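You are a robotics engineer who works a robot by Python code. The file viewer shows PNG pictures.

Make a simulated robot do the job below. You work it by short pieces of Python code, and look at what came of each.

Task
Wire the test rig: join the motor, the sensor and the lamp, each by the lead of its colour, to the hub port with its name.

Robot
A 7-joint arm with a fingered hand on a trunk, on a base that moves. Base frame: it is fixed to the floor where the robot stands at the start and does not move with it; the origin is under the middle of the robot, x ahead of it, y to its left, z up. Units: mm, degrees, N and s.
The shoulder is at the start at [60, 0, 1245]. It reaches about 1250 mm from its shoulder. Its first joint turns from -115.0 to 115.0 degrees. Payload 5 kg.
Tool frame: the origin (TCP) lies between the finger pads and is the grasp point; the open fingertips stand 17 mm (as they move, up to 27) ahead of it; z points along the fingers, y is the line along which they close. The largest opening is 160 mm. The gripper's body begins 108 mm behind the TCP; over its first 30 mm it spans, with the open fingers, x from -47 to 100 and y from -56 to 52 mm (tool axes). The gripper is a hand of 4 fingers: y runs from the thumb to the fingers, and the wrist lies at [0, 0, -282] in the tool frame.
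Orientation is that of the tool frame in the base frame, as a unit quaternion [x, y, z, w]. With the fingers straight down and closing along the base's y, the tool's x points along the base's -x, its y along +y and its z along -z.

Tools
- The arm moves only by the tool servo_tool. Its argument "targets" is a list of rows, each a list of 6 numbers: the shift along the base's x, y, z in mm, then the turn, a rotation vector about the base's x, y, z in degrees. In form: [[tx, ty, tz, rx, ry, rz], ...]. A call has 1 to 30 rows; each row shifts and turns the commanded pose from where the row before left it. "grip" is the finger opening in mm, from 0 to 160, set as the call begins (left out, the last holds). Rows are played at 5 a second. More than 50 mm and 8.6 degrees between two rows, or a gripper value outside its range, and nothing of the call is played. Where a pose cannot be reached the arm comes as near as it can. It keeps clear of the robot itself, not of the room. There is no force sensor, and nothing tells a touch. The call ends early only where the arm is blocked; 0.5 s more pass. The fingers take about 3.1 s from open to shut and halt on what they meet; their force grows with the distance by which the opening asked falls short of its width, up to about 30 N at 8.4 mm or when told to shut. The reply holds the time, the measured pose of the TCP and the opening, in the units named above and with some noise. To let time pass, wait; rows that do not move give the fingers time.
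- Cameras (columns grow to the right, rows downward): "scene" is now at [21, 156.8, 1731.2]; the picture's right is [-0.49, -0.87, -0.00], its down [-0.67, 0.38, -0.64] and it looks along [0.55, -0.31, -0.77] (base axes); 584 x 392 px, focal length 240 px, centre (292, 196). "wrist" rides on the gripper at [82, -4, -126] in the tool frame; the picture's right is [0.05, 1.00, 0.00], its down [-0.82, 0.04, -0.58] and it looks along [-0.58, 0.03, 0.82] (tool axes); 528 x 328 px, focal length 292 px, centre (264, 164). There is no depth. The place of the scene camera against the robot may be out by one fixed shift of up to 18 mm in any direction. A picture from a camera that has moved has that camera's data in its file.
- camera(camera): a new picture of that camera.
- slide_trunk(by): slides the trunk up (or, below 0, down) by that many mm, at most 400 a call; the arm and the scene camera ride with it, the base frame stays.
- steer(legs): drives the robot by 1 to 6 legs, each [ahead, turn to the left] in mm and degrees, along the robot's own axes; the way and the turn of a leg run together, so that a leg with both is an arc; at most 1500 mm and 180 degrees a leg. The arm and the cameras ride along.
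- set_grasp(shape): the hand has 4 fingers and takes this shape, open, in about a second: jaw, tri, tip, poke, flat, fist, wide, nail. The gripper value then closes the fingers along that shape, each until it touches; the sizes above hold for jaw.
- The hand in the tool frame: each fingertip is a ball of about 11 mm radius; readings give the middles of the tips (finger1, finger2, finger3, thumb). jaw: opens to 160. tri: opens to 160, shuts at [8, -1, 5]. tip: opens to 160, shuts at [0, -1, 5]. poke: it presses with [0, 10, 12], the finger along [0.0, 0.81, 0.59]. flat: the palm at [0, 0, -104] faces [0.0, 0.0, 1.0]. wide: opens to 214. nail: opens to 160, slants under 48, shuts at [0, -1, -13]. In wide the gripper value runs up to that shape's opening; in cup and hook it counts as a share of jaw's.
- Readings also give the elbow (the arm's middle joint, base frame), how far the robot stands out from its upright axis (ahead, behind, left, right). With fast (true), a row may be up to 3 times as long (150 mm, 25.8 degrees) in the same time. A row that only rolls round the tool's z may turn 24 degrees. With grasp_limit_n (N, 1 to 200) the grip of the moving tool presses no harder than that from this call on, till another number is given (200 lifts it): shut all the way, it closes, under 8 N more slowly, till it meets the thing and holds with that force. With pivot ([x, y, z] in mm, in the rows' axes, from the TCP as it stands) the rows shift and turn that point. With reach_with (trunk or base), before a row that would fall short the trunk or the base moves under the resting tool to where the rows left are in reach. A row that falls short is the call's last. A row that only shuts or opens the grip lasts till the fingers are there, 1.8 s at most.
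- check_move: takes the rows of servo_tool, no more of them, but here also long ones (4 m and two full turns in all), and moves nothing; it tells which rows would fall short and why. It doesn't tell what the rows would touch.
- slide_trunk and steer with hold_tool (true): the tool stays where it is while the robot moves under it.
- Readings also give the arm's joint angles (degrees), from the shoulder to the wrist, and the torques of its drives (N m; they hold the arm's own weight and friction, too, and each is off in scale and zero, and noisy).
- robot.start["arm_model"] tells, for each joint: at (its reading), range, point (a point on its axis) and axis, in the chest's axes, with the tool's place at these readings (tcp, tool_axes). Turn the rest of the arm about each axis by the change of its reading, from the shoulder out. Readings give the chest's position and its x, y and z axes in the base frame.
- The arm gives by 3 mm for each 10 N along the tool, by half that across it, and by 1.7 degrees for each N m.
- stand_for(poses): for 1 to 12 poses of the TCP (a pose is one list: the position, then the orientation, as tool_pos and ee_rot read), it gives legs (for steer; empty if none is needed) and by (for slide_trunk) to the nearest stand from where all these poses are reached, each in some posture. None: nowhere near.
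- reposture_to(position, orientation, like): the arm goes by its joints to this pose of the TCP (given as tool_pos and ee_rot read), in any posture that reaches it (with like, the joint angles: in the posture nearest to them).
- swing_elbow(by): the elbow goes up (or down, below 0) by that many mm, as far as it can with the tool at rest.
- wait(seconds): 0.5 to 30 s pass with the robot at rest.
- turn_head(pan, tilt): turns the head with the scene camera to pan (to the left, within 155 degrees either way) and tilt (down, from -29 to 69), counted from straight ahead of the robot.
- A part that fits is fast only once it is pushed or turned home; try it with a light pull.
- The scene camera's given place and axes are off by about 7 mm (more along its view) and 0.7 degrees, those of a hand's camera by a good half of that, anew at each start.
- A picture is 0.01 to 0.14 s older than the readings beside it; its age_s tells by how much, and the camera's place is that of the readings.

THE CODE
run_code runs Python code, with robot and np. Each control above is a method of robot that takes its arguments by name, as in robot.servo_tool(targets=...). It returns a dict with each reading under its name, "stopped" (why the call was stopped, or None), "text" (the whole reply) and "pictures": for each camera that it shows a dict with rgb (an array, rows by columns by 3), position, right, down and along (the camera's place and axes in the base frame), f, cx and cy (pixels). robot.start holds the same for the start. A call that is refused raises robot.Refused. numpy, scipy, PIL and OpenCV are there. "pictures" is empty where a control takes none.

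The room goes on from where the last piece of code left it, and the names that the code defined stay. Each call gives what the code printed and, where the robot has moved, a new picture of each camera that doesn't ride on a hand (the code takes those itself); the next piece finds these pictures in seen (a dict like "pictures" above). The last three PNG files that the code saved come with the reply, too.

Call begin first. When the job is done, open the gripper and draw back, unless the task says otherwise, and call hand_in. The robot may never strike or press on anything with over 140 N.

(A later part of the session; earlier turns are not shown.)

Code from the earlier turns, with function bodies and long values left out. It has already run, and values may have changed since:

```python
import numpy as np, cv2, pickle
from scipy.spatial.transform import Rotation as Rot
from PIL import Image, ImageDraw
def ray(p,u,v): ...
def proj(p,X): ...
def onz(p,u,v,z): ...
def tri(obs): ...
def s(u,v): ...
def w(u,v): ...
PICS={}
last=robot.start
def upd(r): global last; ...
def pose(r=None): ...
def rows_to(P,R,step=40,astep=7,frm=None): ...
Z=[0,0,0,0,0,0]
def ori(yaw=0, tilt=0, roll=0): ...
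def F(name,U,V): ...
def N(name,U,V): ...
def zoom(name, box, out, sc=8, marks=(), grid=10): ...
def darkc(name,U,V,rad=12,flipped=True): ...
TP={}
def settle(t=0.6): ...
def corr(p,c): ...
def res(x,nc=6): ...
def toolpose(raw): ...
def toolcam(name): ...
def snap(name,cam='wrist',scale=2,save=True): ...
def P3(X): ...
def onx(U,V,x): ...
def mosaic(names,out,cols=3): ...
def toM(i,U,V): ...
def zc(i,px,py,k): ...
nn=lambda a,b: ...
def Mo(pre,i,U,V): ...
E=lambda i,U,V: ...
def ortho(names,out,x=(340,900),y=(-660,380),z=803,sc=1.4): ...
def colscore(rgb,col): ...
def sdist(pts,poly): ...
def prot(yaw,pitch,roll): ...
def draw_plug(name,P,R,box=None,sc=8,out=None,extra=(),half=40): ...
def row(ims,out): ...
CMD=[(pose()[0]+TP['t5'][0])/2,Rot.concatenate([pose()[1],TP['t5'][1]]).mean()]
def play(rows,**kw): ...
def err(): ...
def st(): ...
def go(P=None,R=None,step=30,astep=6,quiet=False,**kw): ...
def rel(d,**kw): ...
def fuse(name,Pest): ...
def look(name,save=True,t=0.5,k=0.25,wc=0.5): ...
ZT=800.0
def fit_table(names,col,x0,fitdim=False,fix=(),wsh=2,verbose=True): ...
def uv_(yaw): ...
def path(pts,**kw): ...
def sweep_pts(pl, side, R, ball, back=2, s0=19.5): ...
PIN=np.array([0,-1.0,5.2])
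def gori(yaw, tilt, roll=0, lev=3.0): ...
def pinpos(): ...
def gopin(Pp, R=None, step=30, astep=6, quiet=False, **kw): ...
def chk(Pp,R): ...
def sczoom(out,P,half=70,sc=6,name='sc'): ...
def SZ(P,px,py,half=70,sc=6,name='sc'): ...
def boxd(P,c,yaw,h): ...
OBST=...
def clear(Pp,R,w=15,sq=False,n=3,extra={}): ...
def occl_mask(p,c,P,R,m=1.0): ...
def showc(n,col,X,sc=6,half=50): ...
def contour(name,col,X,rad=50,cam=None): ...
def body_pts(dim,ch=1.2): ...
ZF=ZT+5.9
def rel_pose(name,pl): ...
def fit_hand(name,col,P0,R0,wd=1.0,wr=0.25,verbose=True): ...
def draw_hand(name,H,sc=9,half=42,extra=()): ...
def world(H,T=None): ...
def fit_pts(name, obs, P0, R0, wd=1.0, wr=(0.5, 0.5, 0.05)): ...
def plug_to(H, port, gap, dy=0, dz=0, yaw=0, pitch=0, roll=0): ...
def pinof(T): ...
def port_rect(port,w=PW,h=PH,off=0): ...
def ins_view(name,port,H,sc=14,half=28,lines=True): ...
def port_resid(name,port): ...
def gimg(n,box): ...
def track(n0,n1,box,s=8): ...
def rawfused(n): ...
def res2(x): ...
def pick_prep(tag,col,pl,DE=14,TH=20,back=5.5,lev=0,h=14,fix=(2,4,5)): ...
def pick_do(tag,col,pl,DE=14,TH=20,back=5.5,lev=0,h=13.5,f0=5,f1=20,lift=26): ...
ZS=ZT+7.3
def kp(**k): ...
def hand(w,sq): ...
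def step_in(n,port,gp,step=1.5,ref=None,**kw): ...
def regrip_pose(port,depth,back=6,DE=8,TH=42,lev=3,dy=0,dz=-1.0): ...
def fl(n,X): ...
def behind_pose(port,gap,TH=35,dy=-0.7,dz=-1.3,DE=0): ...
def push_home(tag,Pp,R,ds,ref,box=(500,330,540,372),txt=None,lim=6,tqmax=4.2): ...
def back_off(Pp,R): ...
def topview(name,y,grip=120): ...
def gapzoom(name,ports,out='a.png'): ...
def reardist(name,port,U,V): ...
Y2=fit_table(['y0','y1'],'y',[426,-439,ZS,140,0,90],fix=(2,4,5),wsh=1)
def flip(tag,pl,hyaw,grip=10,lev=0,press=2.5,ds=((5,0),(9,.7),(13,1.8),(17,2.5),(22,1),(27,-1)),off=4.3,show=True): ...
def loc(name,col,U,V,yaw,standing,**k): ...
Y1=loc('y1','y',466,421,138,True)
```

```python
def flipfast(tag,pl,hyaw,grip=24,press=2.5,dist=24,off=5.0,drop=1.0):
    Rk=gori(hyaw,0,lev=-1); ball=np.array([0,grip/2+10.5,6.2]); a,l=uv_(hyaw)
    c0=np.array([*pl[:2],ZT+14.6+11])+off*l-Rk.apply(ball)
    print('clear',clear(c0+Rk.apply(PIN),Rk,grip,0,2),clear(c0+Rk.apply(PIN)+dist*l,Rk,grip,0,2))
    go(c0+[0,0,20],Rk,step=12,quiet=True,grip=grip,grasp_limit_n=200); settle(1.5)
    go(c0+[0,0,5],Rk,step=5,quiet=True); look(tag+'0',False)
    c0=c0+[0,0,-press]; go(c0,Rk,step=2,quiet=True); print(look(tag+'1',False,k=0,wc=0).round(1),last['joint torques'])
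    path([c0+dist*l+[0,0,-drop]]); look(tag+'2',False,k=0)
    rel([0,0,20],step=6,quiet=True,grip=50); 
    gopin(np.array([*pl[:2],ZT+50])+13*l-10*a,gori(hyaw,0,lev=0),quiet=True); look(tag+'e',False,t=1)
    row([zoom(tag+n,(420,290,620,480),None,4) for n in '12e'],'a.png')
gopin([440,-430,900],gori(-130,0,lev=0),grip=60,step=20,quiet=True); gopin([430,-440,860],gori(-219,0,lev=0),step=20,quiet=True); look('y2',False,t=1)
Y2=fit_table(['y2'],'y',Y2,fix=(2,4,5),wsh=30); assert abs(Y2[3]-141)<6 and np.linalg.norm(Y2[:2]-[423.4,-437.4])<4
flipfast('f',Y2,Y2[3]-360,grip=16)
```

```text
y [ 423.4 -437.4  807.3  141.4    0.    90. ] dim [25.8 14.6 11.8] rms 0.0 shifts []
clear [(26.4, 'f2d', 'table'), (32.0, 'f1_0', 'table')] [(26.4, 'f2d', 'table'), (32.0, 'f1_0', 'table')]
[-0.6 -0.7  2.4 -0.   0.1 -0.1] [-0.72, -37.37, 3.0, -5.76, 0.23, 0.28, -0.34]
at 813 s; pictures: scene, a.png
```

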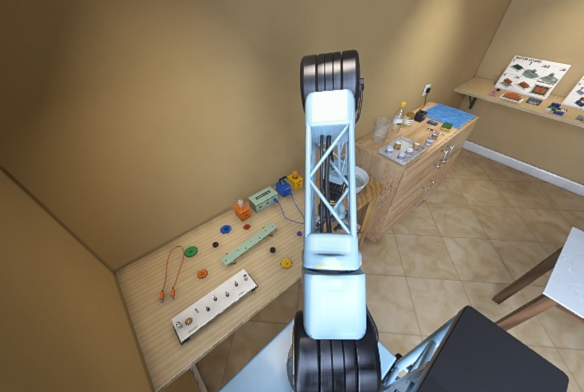

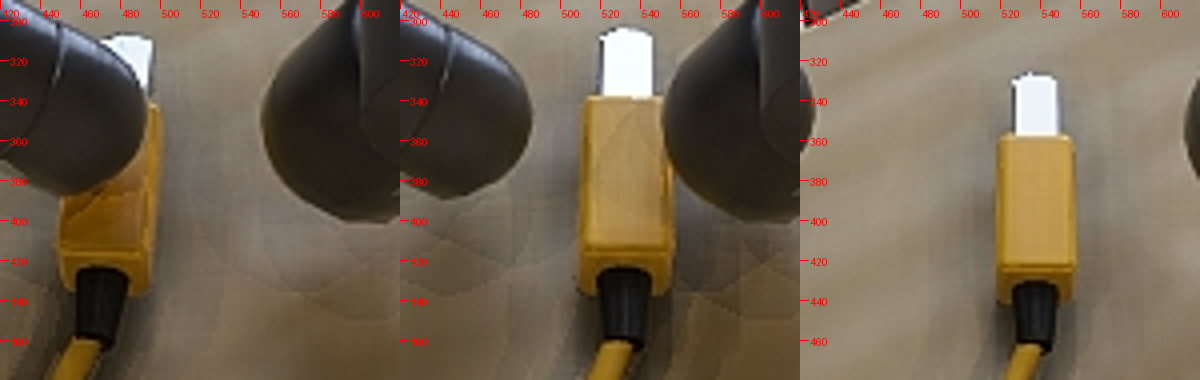

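```python
def colscore(rgb,col):
    a=rgb.astype(float); R_,G_,B_=a[...,0],a[...,1],a[...,2]; m=a.sum(2)/3+25
    if col=='b': return (B_-R_)/m-0.15
    if col=='y': return (R_-B_)/m-0.55
    if col=='o': return (R_-(G_+B_)/2)/m-0.48
Y2=loc('fe','y',538,392,141,True)
pl=Y2.copy(); pl[3]-=360
pl=pick_prep('u','y',pl,DE=0,TH=0,back=2,h=13); assert np.linalg.norm(pl[:2]-Y2[:2])<3 and abs(pl[3]+360-Y2[3])<5
pick_do('u','y',pl,DE=0,TH=0,back=2,h=12.5,f0=15,f1=15,lift=60)
row([zoom(n,(440,250,620,450),None,3) for n in ['ub','uc','ud']],'a.png')
```

```text
y [ 423.6 -446.5  807.3  144.4    0.    90. ] dim [25.8 14.6 11.8] rms 0.29 shifts [ 0. -0.]
clear [(13.2, 'f2d', 'table'), (17.7, 'thi', 'table')] [(3.2, 'f1_0', 'table'), (3.2, 'f3_0', 'table')]
y [ 424.1 -445.9  807.3 -215.9    0.    90. ] dim [25.8 14.6 11.8] rms 0.36 shifts [ 0. -0.]
touch [ 0.9 -0.   0.2  0.1 -0.3  0. ] [-0.62, -41.56, 2.09, -6.57, 0.14, 0.06, -0.37]
10.8
9.5 [[30.4, 95.2, 3.7], [0.6, 12.4, 5.7], [-30.3, 108.3, -0.4], [-0.1, -16.8, 4.5]]
at 822 s; pictures: scene, a.png
```

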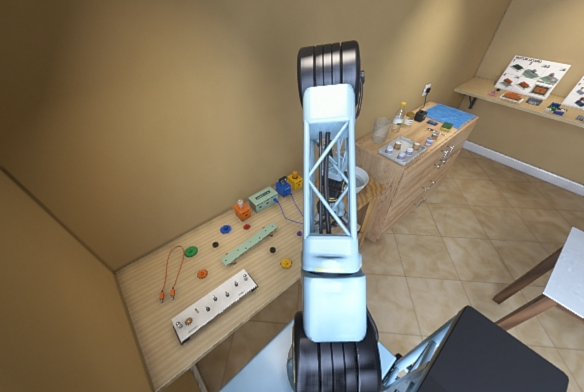

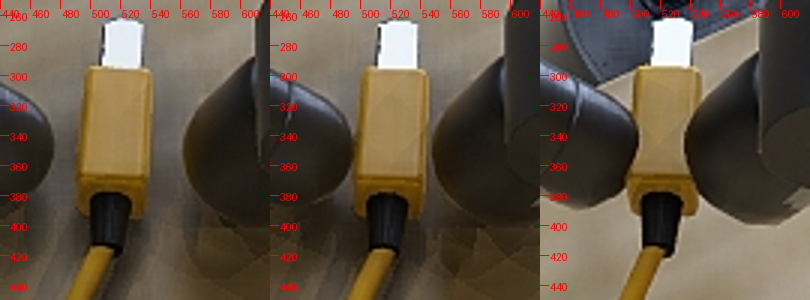

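```python
def trunk(by):
    r=upd(robot.slide_trunk(by=by)); CMD[0]=CMD[0]+[0,0,by]; print('trunk',r['trunk travel left (down, up)'],err().round(1))
gopin([480,-480,1000],gori(-215,0,lev=0),step=14,quiet=True)
gopin([500,-480,1120],gori(-215,-10,lev=0),step=14); look('l0',False)
trunk(150); look('l1',False)
trunk(100); look('l2',False)
mosaic(['l0','l1','l2'],'a.png',3)
```

```text
t 826.8 cmd [ 499.4 -479.3 1125.1] err [ 0.   0.2  0.7 -0.2  0.1 -0.2] w 9.5 J [32.9, 24.3, -19.0, 110.0, 16.5, 38.1, 63.1]
trunk [-750.0, 240.0] [ 1.3  0.8 -0.6 -0.   0.1 -0. ]
trunk [-850.0, 140.0] [-0.7  0.  -0.3 -0.  -0.  -0. ]
at 833 s; pictures: scene, a.png
```

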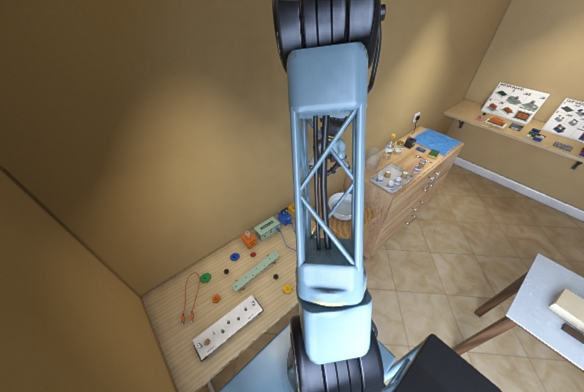

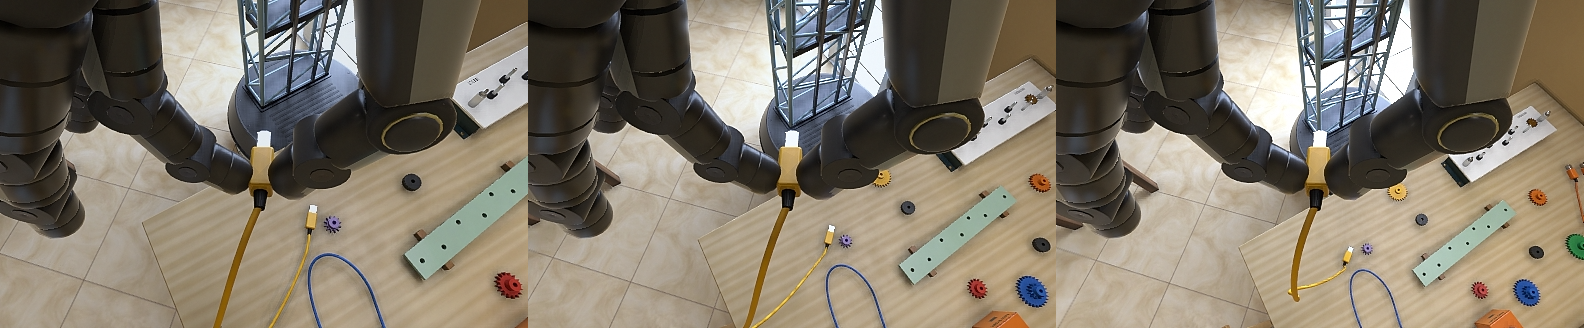

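```python
row([zoom('l0',(570,390,720,510),None,9),zoom('l2',(520,460,670,580),None,9)],'a.png')
print(onz(*F('l0',625,443),809),onz(*F('l0',665,447),816))
```

```text
[ 497.451 -388.254  809.   ] [ 517.144 -365.73   816.   ]
at 833 s; pictures: a.png
```

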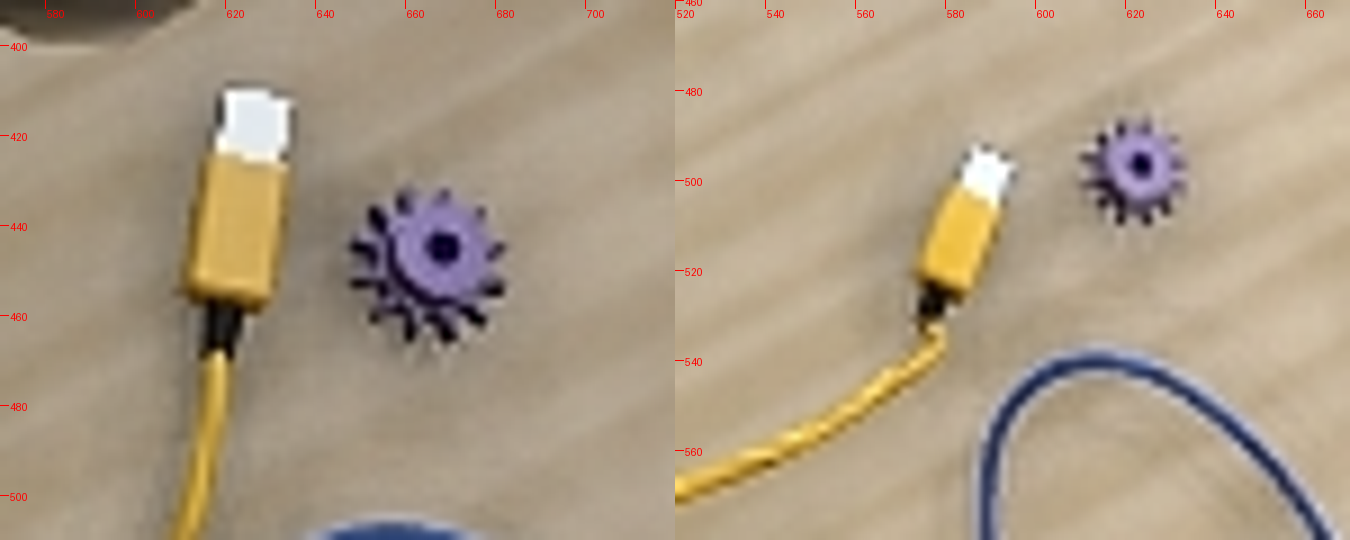

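```python
trunk(60); look('l3',False,t=1)
gopin(pinpos()+[0,0,35],None,step=6,quiet=True); look('l4',False,t=2)
print(pinpos())
row([zoom(n,(440,440,680,656),None,6) for n in('l3','l4')],'a.png')
```

```text
trunk [-910.0, 80.0] [ 0.7 -0.3 -0.1 -0.   0.   0. ]
[ 500.564 -480.308 1464.573]
at 839 s; pictures: scene, a.png
```

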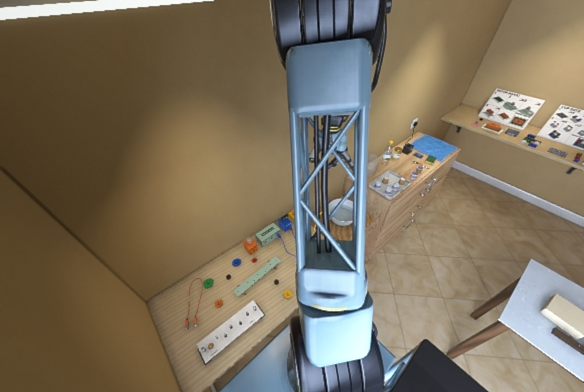

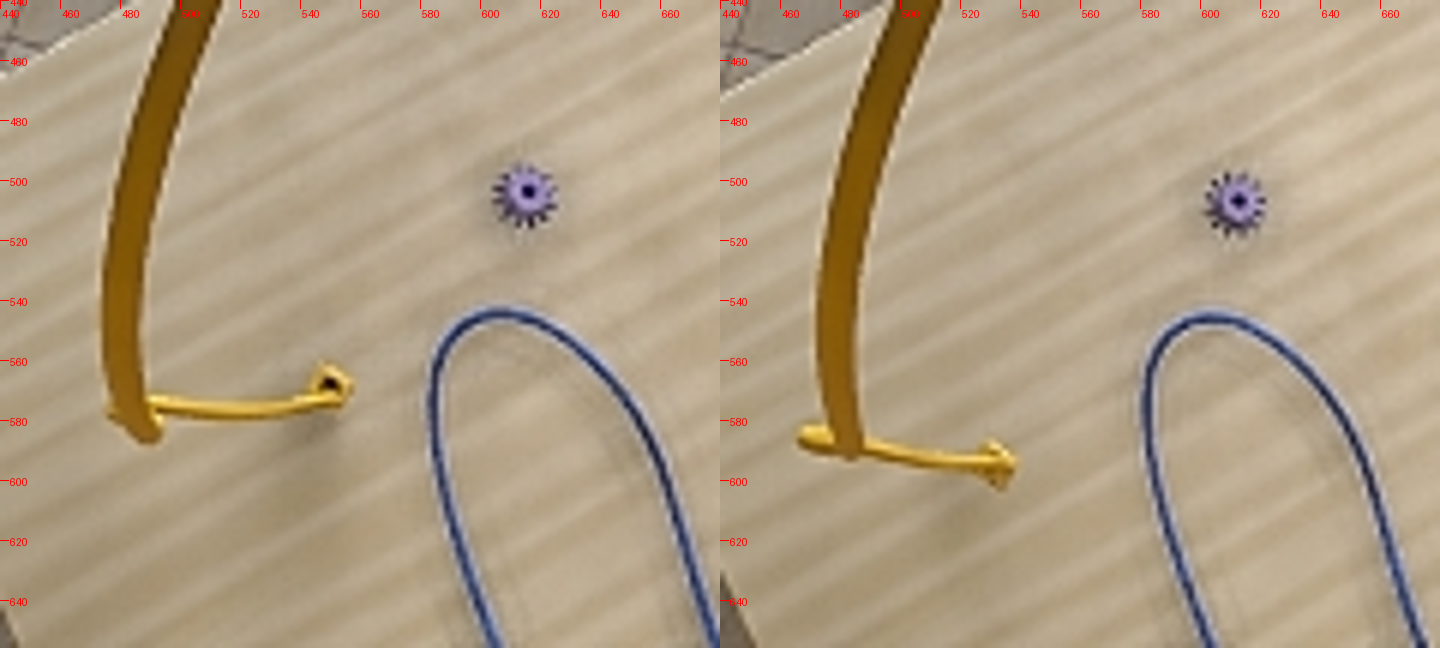

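```python
print(onz(*F('l3',550,568),845)-TP['l3'][0],onz(*F('l4',532,595),880)-TP['l4'][0])
gopin([630,-575,1465],gori(-110,-10,lev=0),step=6,astep=4); print(clear(pinpos(),CMD[1],14,1)); settle(6)
ims=[]
for i in range(3):
    look('l5',False,t=.5); ims.append(zoom('l5',(440,520,640,656),None,5))
row(ims,'a.png')
```

```text
[  35.501    6.174 -589.794] [  50.519  -27.072 -589.505]
t 845.3 cmd [ 629.5 -575.8 1470.1] err [-0.1 -1.1  0.2 -0.1 -0.3 -0.1] w 9.6 J [51.4, 45.6, 5.6, 65.8, 5.2, 73.2, -28.9]
[(130.0, 'f1_0', 'wall'), (135.0, 'f1_1', 'wall'), (148.4, 'f3_0', 'wall')]
at 853 s; pictures: scene, a.png
```

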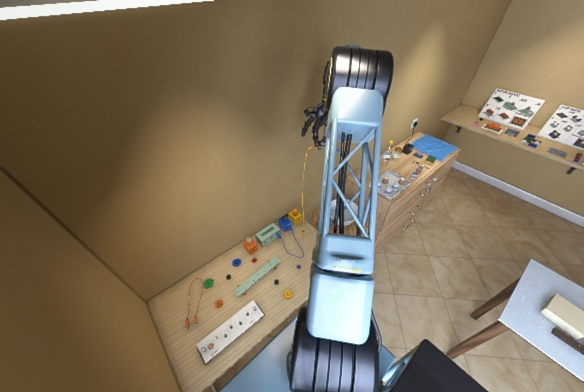

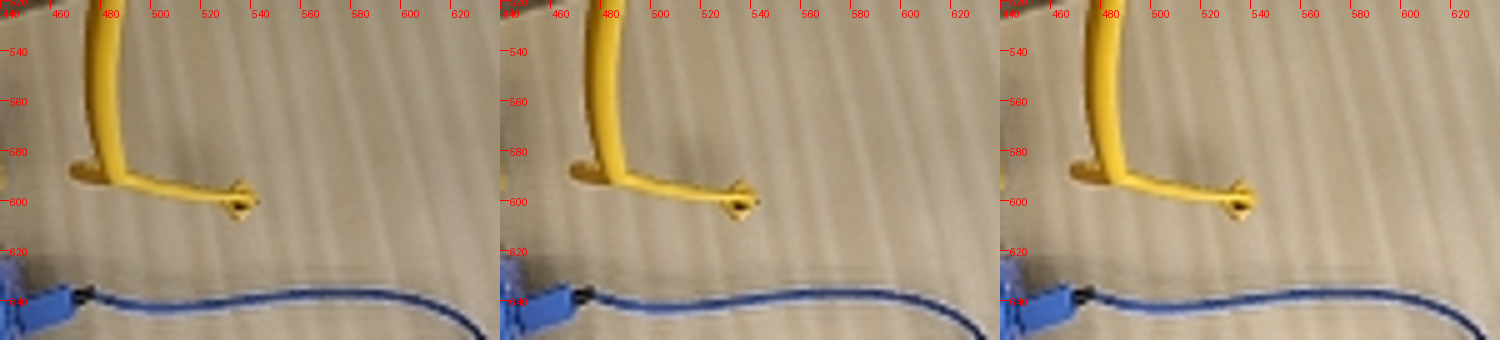

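```python
Xg=onz(*F('l5',537,600),885); sczoom('b.png',Xg,half=25,sc=12)
acc=np.mean([np.array(Image.fromarray(robot.camera(camera='wrist')['pictures']['wrist']['rgb']).rotate(180)).astype(float) for i in range(4)],0)
sub=acc[290:311,258:279].astype(np.uint8)
a_=Image.fromarray(sub).resize((630,630),Image.BICUBIC); b_=Image.fromarray(np.clip((colscore(sub,'y')+.3)*300,0,255).astype(np.uint8)).resize((630,630),Image.BICUBIC).convert('RGB')
row([a_,b_],'a.png'); print(Xg)
```

```text
[ 639.358 -515.803  885.   ]
at 853 s; pictures: b.png, a.png
```

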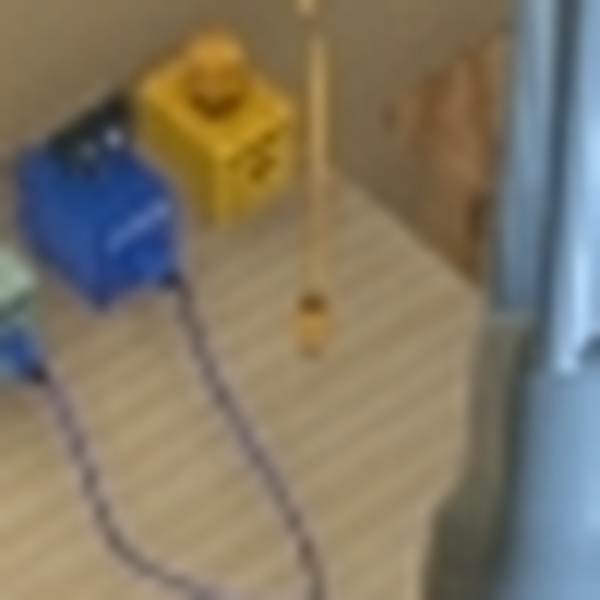

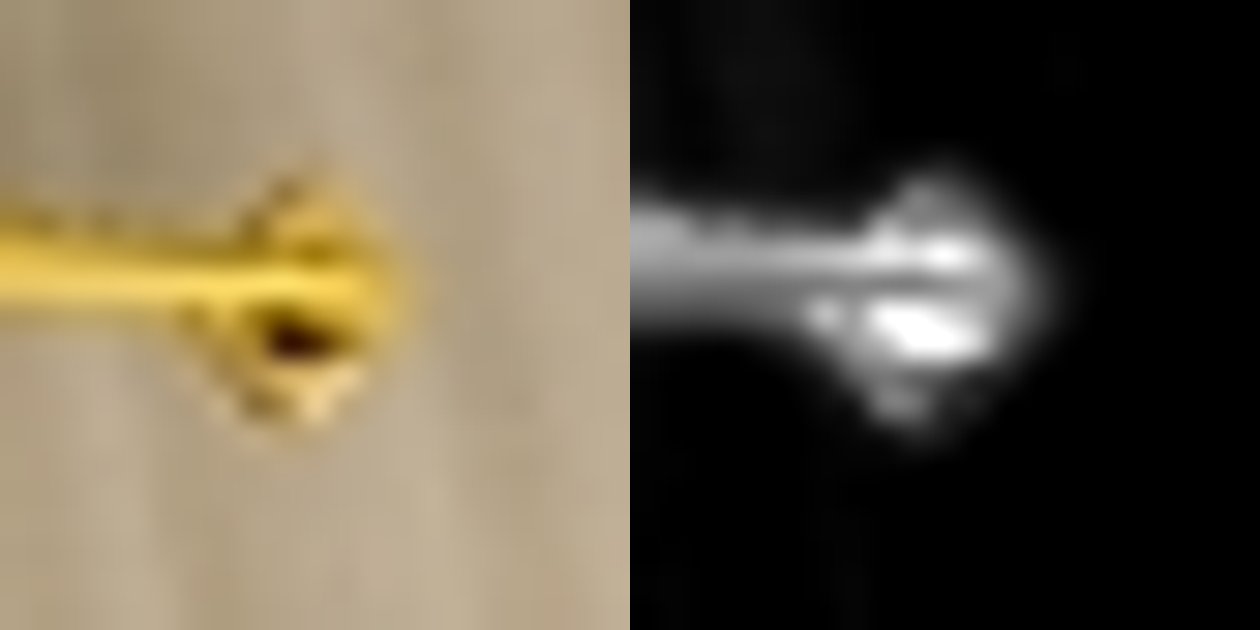

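```python
Bh,e=tri([SZ(Xg,312,328,25,12),F('l5',537,600)]); print(Bh,e,Bh-pinpos())
offv=Bh-pinpos(); offv=Rot.from_euler('z',40,degrees=True).apply(offv); zt=ZT+26-offv[2]; print(offv,zt)
touch=np.array([665,-555,0]); d,_=uv_(165)
p_=touch-offv*[1,1,0]
gopin([p_[0],p_[1],zt+20],gori(-70,-6,lev=0),step=5,astep=4); print(clear(pinpos(),CMD[1],14,1)); settle(4); look('l6',False)
gopin([*(p_+20*d)[:2],zt-3],None,step=4,quiet=True)
gopin([*(p_+75*d)[:2],zt-18],gori(-70,-10,lev=0),step=5,quiet=True)
gopin([*(p_+130*d)[:2],zt-50],None,step=6,quiet=True); look('l7',False)
row([zoom(n,(340,440,660,656),None,5) for n in('l6','l7')],'a.png')
```

```text
[ 638.921 -516.142  864.998] [0.1, 0.2] [   8.644   59.215 -599.89 ]
[ -31.441   50.918 -599.89 ] 1425.8902447546147
t 856.5 cmd [ 696.4 -606.5 1451.1] err [ 0.4 -0.3  0.4 -0.2 -0.1 -0.2] w 9.9 J [48.2, 58.0, 10.1, 44.2, -5.8, 83.4, -61.3]
[(62.7, 'f3_0', 'wall'), (65.3, 'f3_1', 'wall'), (75.7, 'f3_2', 'wall')]
at 869 s; pictures: scene, a.png
```

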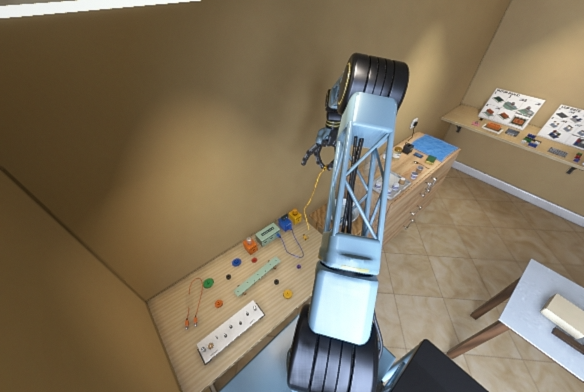

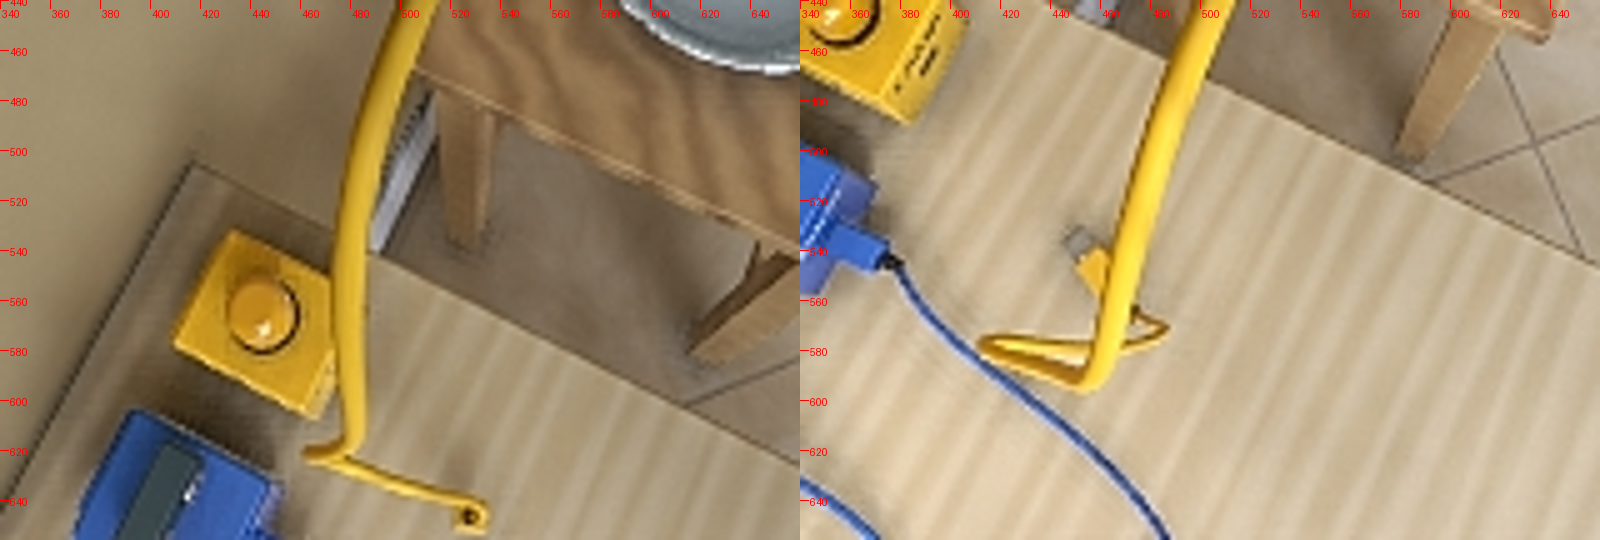

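```python
print(onz(*F('l7',459,548),808))
gopin([480,-530,1340],gori(-80,-10,lev=0),step=8,quiet=True); trunk(-130)
gopin([410,-510,1195],gori(-90,-10,lev=0),step=8,quiet=True); look('l8',False); trunk(-180); look('l9',False)
mosaic(['l8','l9'],'a.png',2); sczoom('b.png',[520,-480,850],half=60,sc=6)
```

```text
[ 642.275 -533.874  808.   ]
trunk [-780.0, 210.0] [ 1.8  1.   0.6  0.1 -0.1  0. ]
trunk [-600.0, 390.0] [ 0.3  0.7  0.5 -0.  -0.1  0.1]
at 881 s; pictures: scene, a.png, b.png
```

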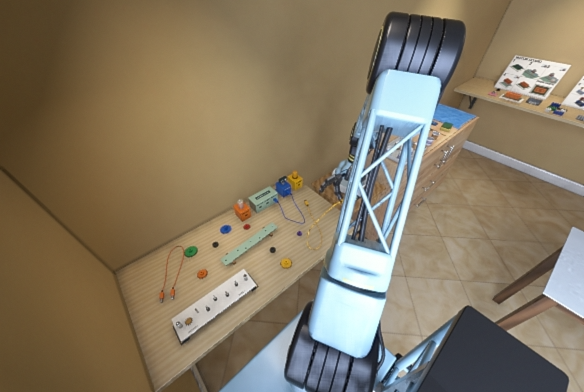

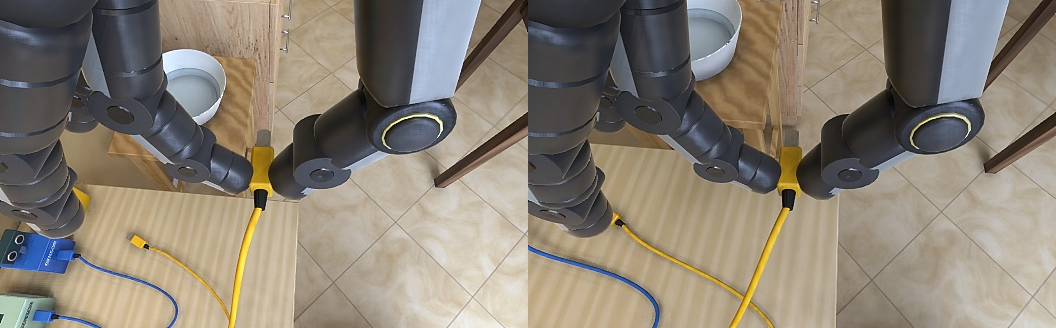

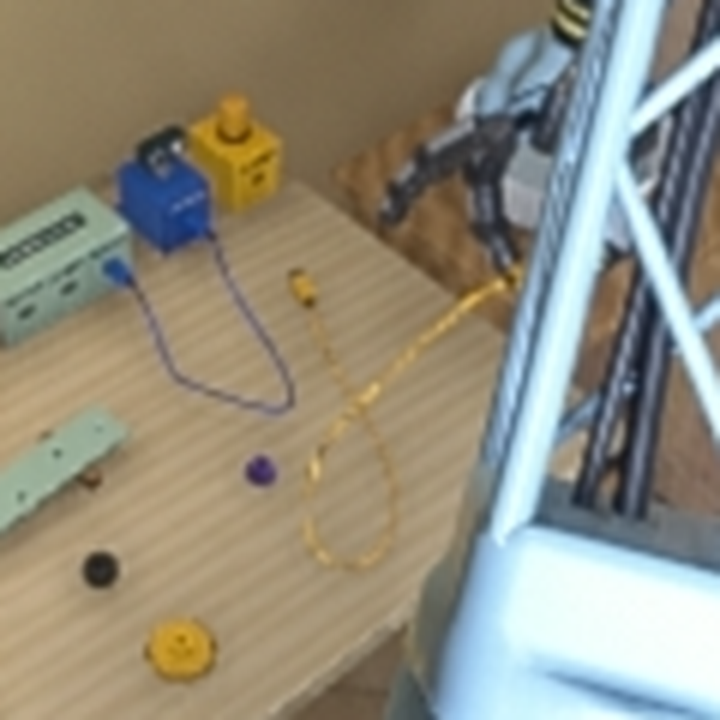

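```python
import inspect
r=look('k0')
print(CMD, pinpos())
print(OBST)
```

```text
[array([ 410.856, -510.545, 1019.871]), Rotation.from_matrix(array([[-0.   ,  1.   ,  0.001],
                            [ 0.985, -0.   ,  0.174],
                            [ 0.174,  0.001, -0.985]]))] [ 411.063 -509.64  1014.751]
{'motor': (array([ 801.21 , -231.875,  833.026]), -1.87, [37, 27.5, 33]), 'hub': (array([ 796.599, -361.648,  833.116]), -1.87, [37, 69, 33]), 'sensor': (array([ 792.149, -496.642,  833.549]), -1.87, [37, 27.5, 33]), 'lamp': (array([ 789.756, -581.872,  833.274]), -1.87, [37, 27.5, 33]), 'mcyl': (array([ 801, -231,  890]), 0, [14, 14, 27]), 'shead': (array([ 790, -496,  890]), 0, [8, 26, 20]), 'bulb': (array([ 790, -581,  886]), 0, [16, 16, 22]), 'bar': (array([ 626, -157,  811]), 2.2, [20, 150, 11]), 'foot': (array([ 631, -261,  806]), 2.2, [35, 6, 6]), 'red': (array([ 723, -201,  808]), 0, [19, 19, 8]), 'purple': (array([ 518.5, -363.7,  808. ]), 0, [14, 14, 8]), 'bluegear': (array([ 785, -117,  810]), 0, [28, 28, 11]), 'green': (array([779,  64, 808]), 0, [30, 30, 8]), 'orangegear': (array([641,  77, 808]), 0, [22, 22, 8]), 'blk1': (array([731, -35, 808]), 0, [15, 15, 8]), 'blk2': (array([ 531, -212,  808]), 0, [15, 15, 8]), 'ygear': (array([ 441, -213,  808]), 0, [27, 27, 8]), 'panel': (array([480,  95, 835]), -1.9, [50, 170, 35]), 'wall': (array([ 985, -100, 1000]), -1.87, [100, 2000, 1000]), 'lwall': (array([ 600,  455, 1000]), -1.87, [2000, 100, 1000]), 'pS': (array([ 744.707, -404.951,  833.678]), -1.87, [13, 7.3, 6])}
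at 882 s; pictures: scene, k0.png
```

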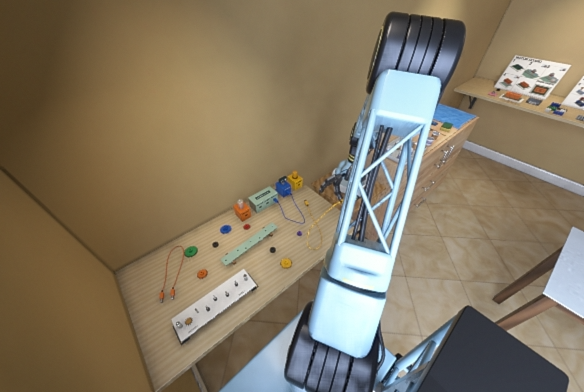

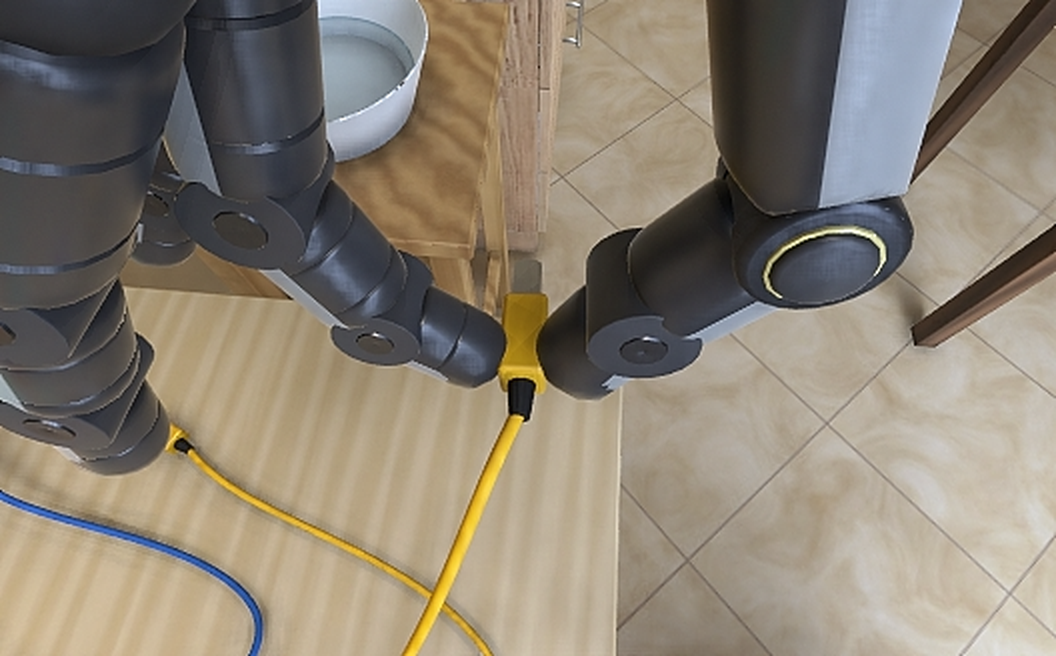

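```python
print(list(PICS.keys())[-12:])
sczoom('a.png',np.array([520,-470,850.]),half=50,sc=10)
```

```text
['y0', 'y1', 'f0', 'f1', 'f2', 'f3', 'f4', 'f5', 'fe', 'f6', 'f7', 'y2']
at 882 s; pictures: a.png
```

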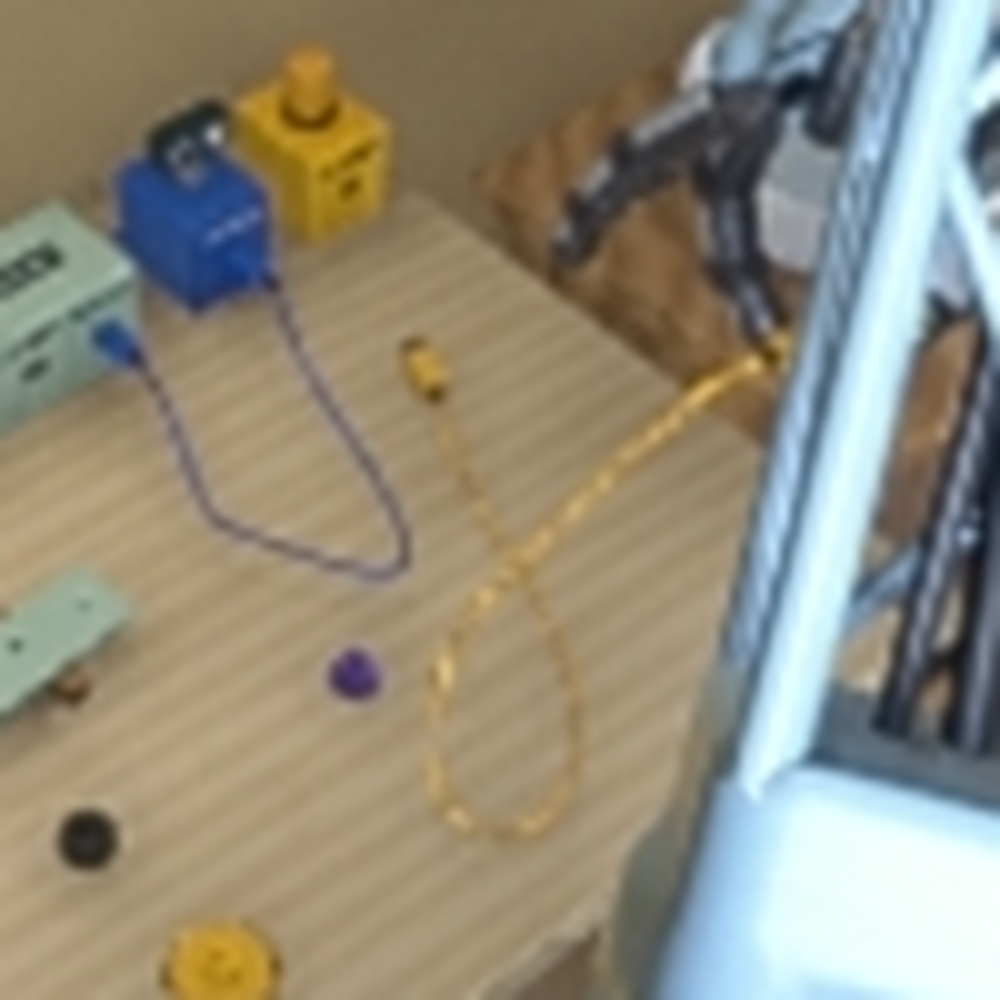

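```python
gopin([450,-570,900],gori(-85,-5,lev=0),step=15)
look('k1')
sczoom('a.png',np.array([520,-470,850.]),half=50,sc=10)
```

```text
t 884.0 cmd [ 449.8 -570.5  905.2] err [ 2.   0.4 -3.1  0.1  0.   0.4] w 9.4 J [61.0, 50.0, 6.3, 94.5, -3.8, 40.3, -59.0]
at 884 s; pictures: scene, k1.png, a.png
```

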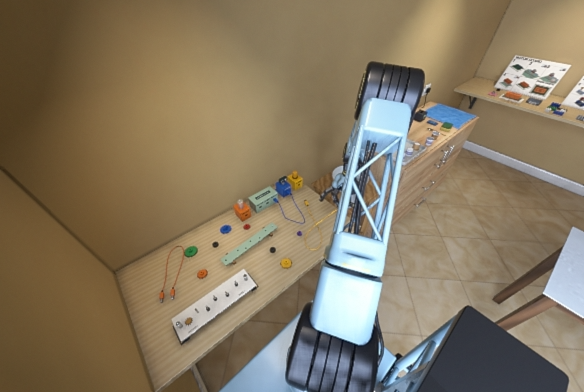

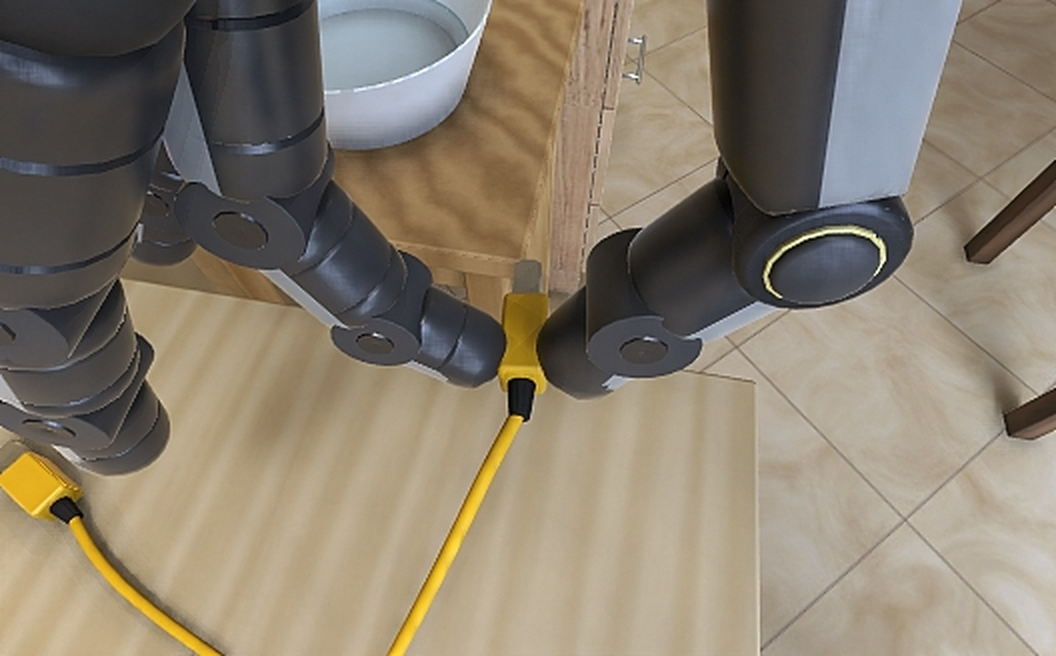

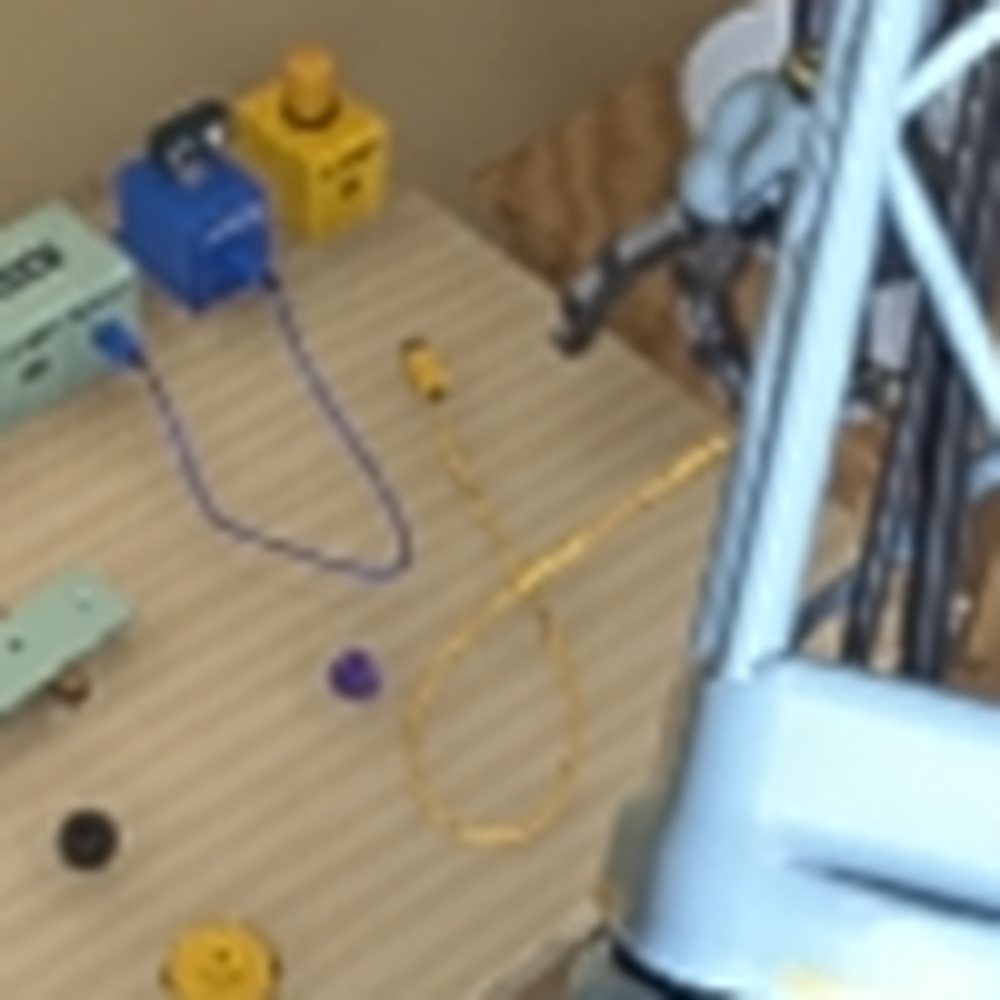

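```python
gopin([415,-588,880],gori(-90,-5,lev=0),step=10)
gopin([415,-588,845],gori(-90,0,lev=0),step=10)
look('k2')
sczoom('a.png',np.array([520,-470,850.]),half=50,sc=10)
```

```text
t 885.8 cmd [ 414.8 -588.5  885.2] err [ 0.   0.8  0.3  0.1 -0.1  0.4] w 9.4 J [63.7, 51.3, 5.3, 94.9, -2.5, 38.4, -58.5]
t 887.2 cmd [ 414.8 -588.   850.2] err [ 1.1  0.5  1.   0.  -0.   0.2] w 9.4 J [60.7, 52.8, 2.5, 98.0, -4.2, 29.3, -55.7]
at 888 s; pictures: scene, k2.png, a.png
```

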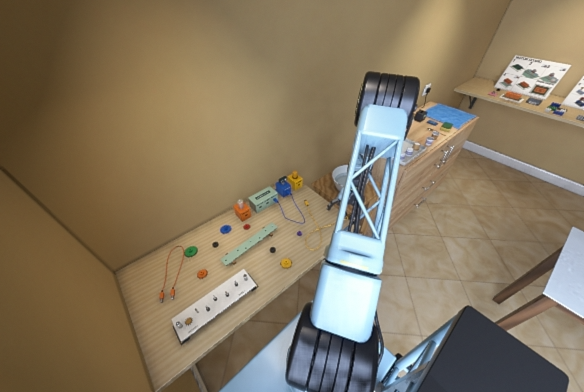

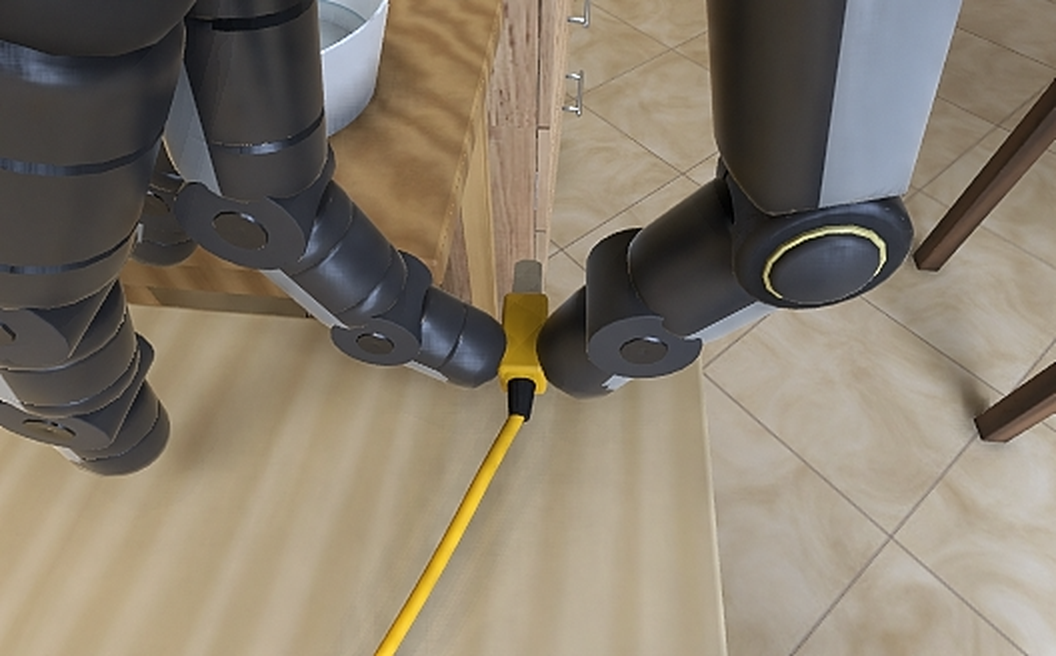

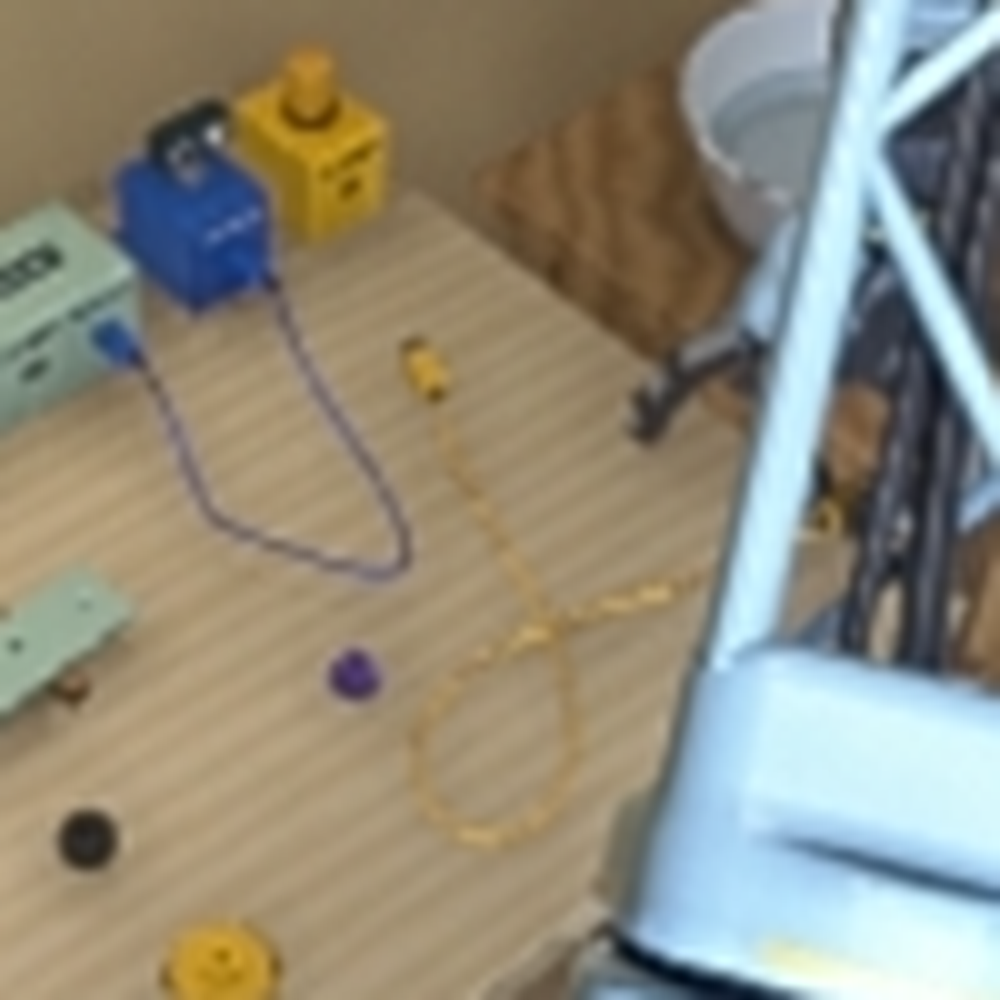

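```python
gopin([435,-578,825],gori(-92,0,lev=0),step=8)
gopin([435,-578,813.5],gori(-92,0,lev=0),step=3)
print(look('k3',False,k=0,wc=0).round(1), last['joint torques'])
play([Z],grip=24,grasp_limit_n=200); look('k4',False)
rel([0,0,40],step=8); look('k5',False)
mosaic(['k3','k4','k5'],'b.png',cols=3)
sczoom('a.png',np.array([520,-470,850.]),half=50,sc=10)
```

```text
t 889.1 cmd [ 434.8 -578.   830.2] err [ 0.8  0.6 -0.6  0.1  0.1  0.1] w 9.4 J [58.3, 54.8, 1.8, 97.0, -3.2, 28.3, -52.5]
t 890.4 cmd [ 434.8 -578.   818.7] err [ 0.7  0.3 -0.2  0.2  0.2  0.1] w 9.4 J [58.3, 55.9, 1.8, 96.6, -3.2, 27.7, -52.5]
[ 0.2  0.4 -0.3  0.1  0.1  0.1] [-0.66, -48.32, 4.93, -9.19, 0.3, 0.16, -0.4]
t 894.2 cmd [ 434.9 -577.9  858.7] err [ 0.5  1.  -0.5  0.1  0.1  0. ] w 24.9 J [58.4, 52.1, 2.0, 97.8, -3.2, 30.1, -52.5]
at 895 s; pictures: scene, b.png, a.png
```

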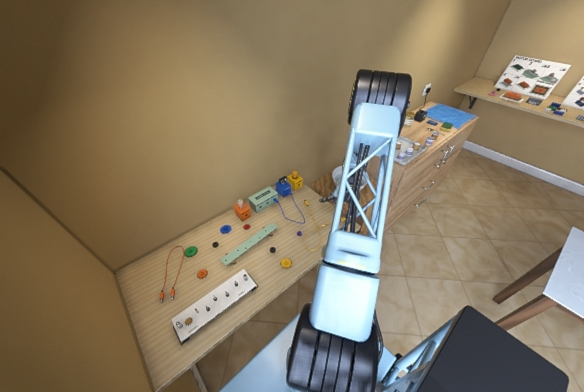

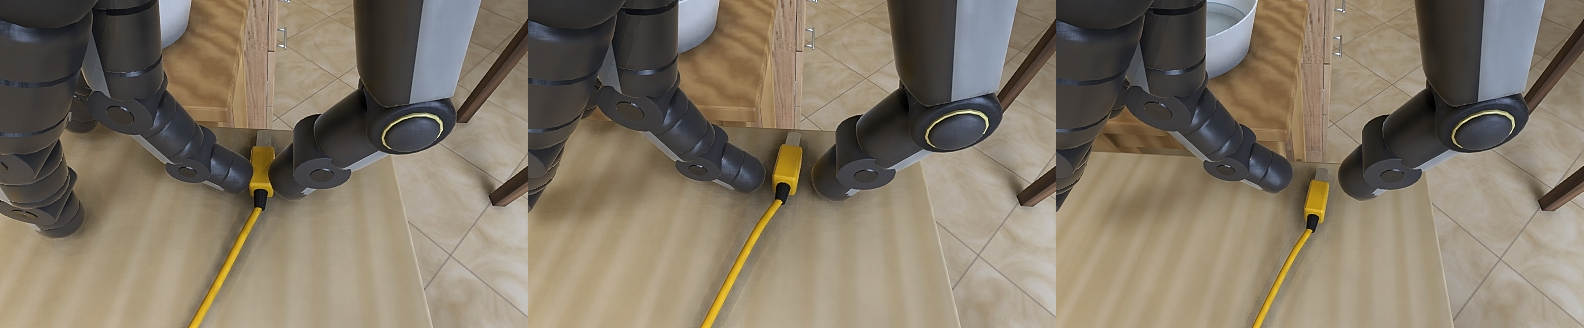

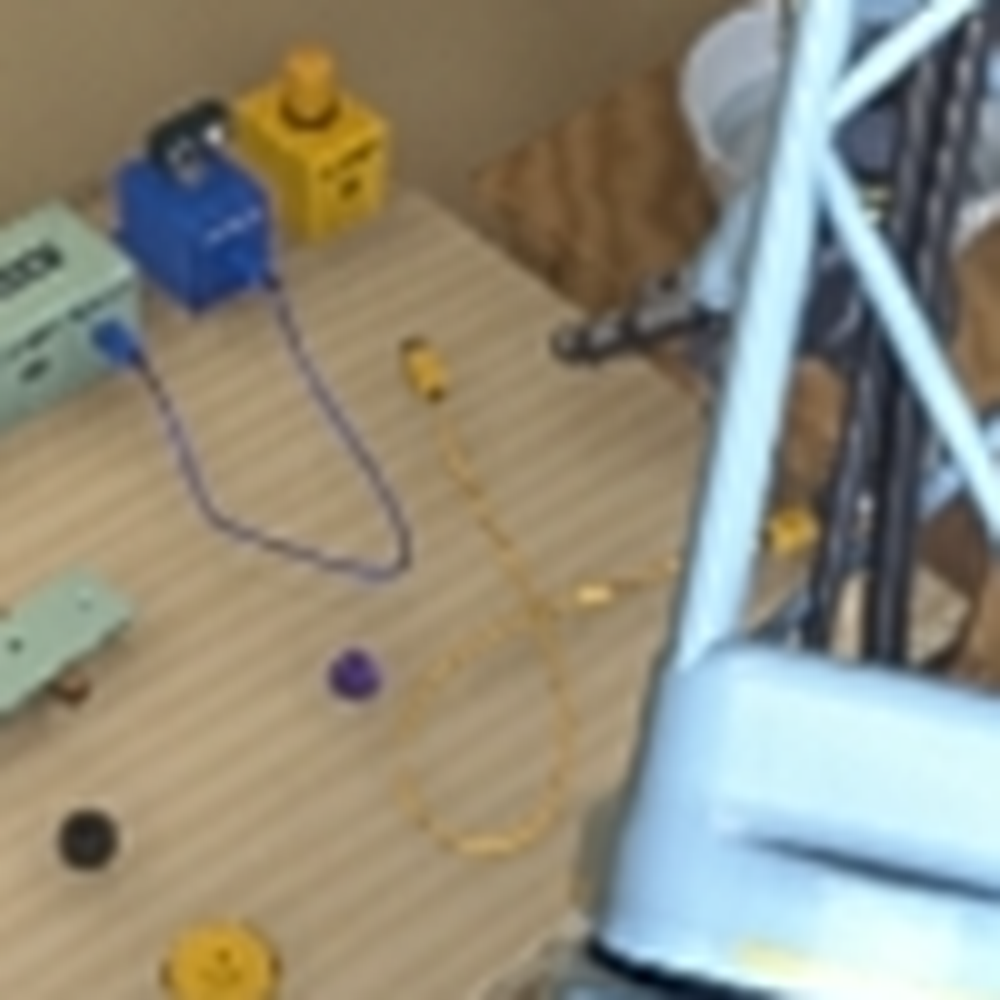

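```python
gopin([450,-560,920],gori(-80,0,lev=0),step=20)
gopin([625,-527,880],gori(-28,0,lev=0),step=20)
look('k6')
```

```text
t 896.0 cmd [ 449.8 -560.   925.2] err [-0.5  0.3  0.  -0.2 -0.   0.2] w 24.9 J [58.8, 45.6, 5.1, 100.3, -6.7, 34.2, -59.9]
t 898.4 cmd [ 624.9 -527.2  885.2] err [ 0.8 -0.3  1.1 -0.1  0.3  0.2] w 24.9 J [53.4, 57.4, 16.6, 82.8, -21.1, 43.0, -90.8]
at 899 s; pictures: scene, k6.png
```

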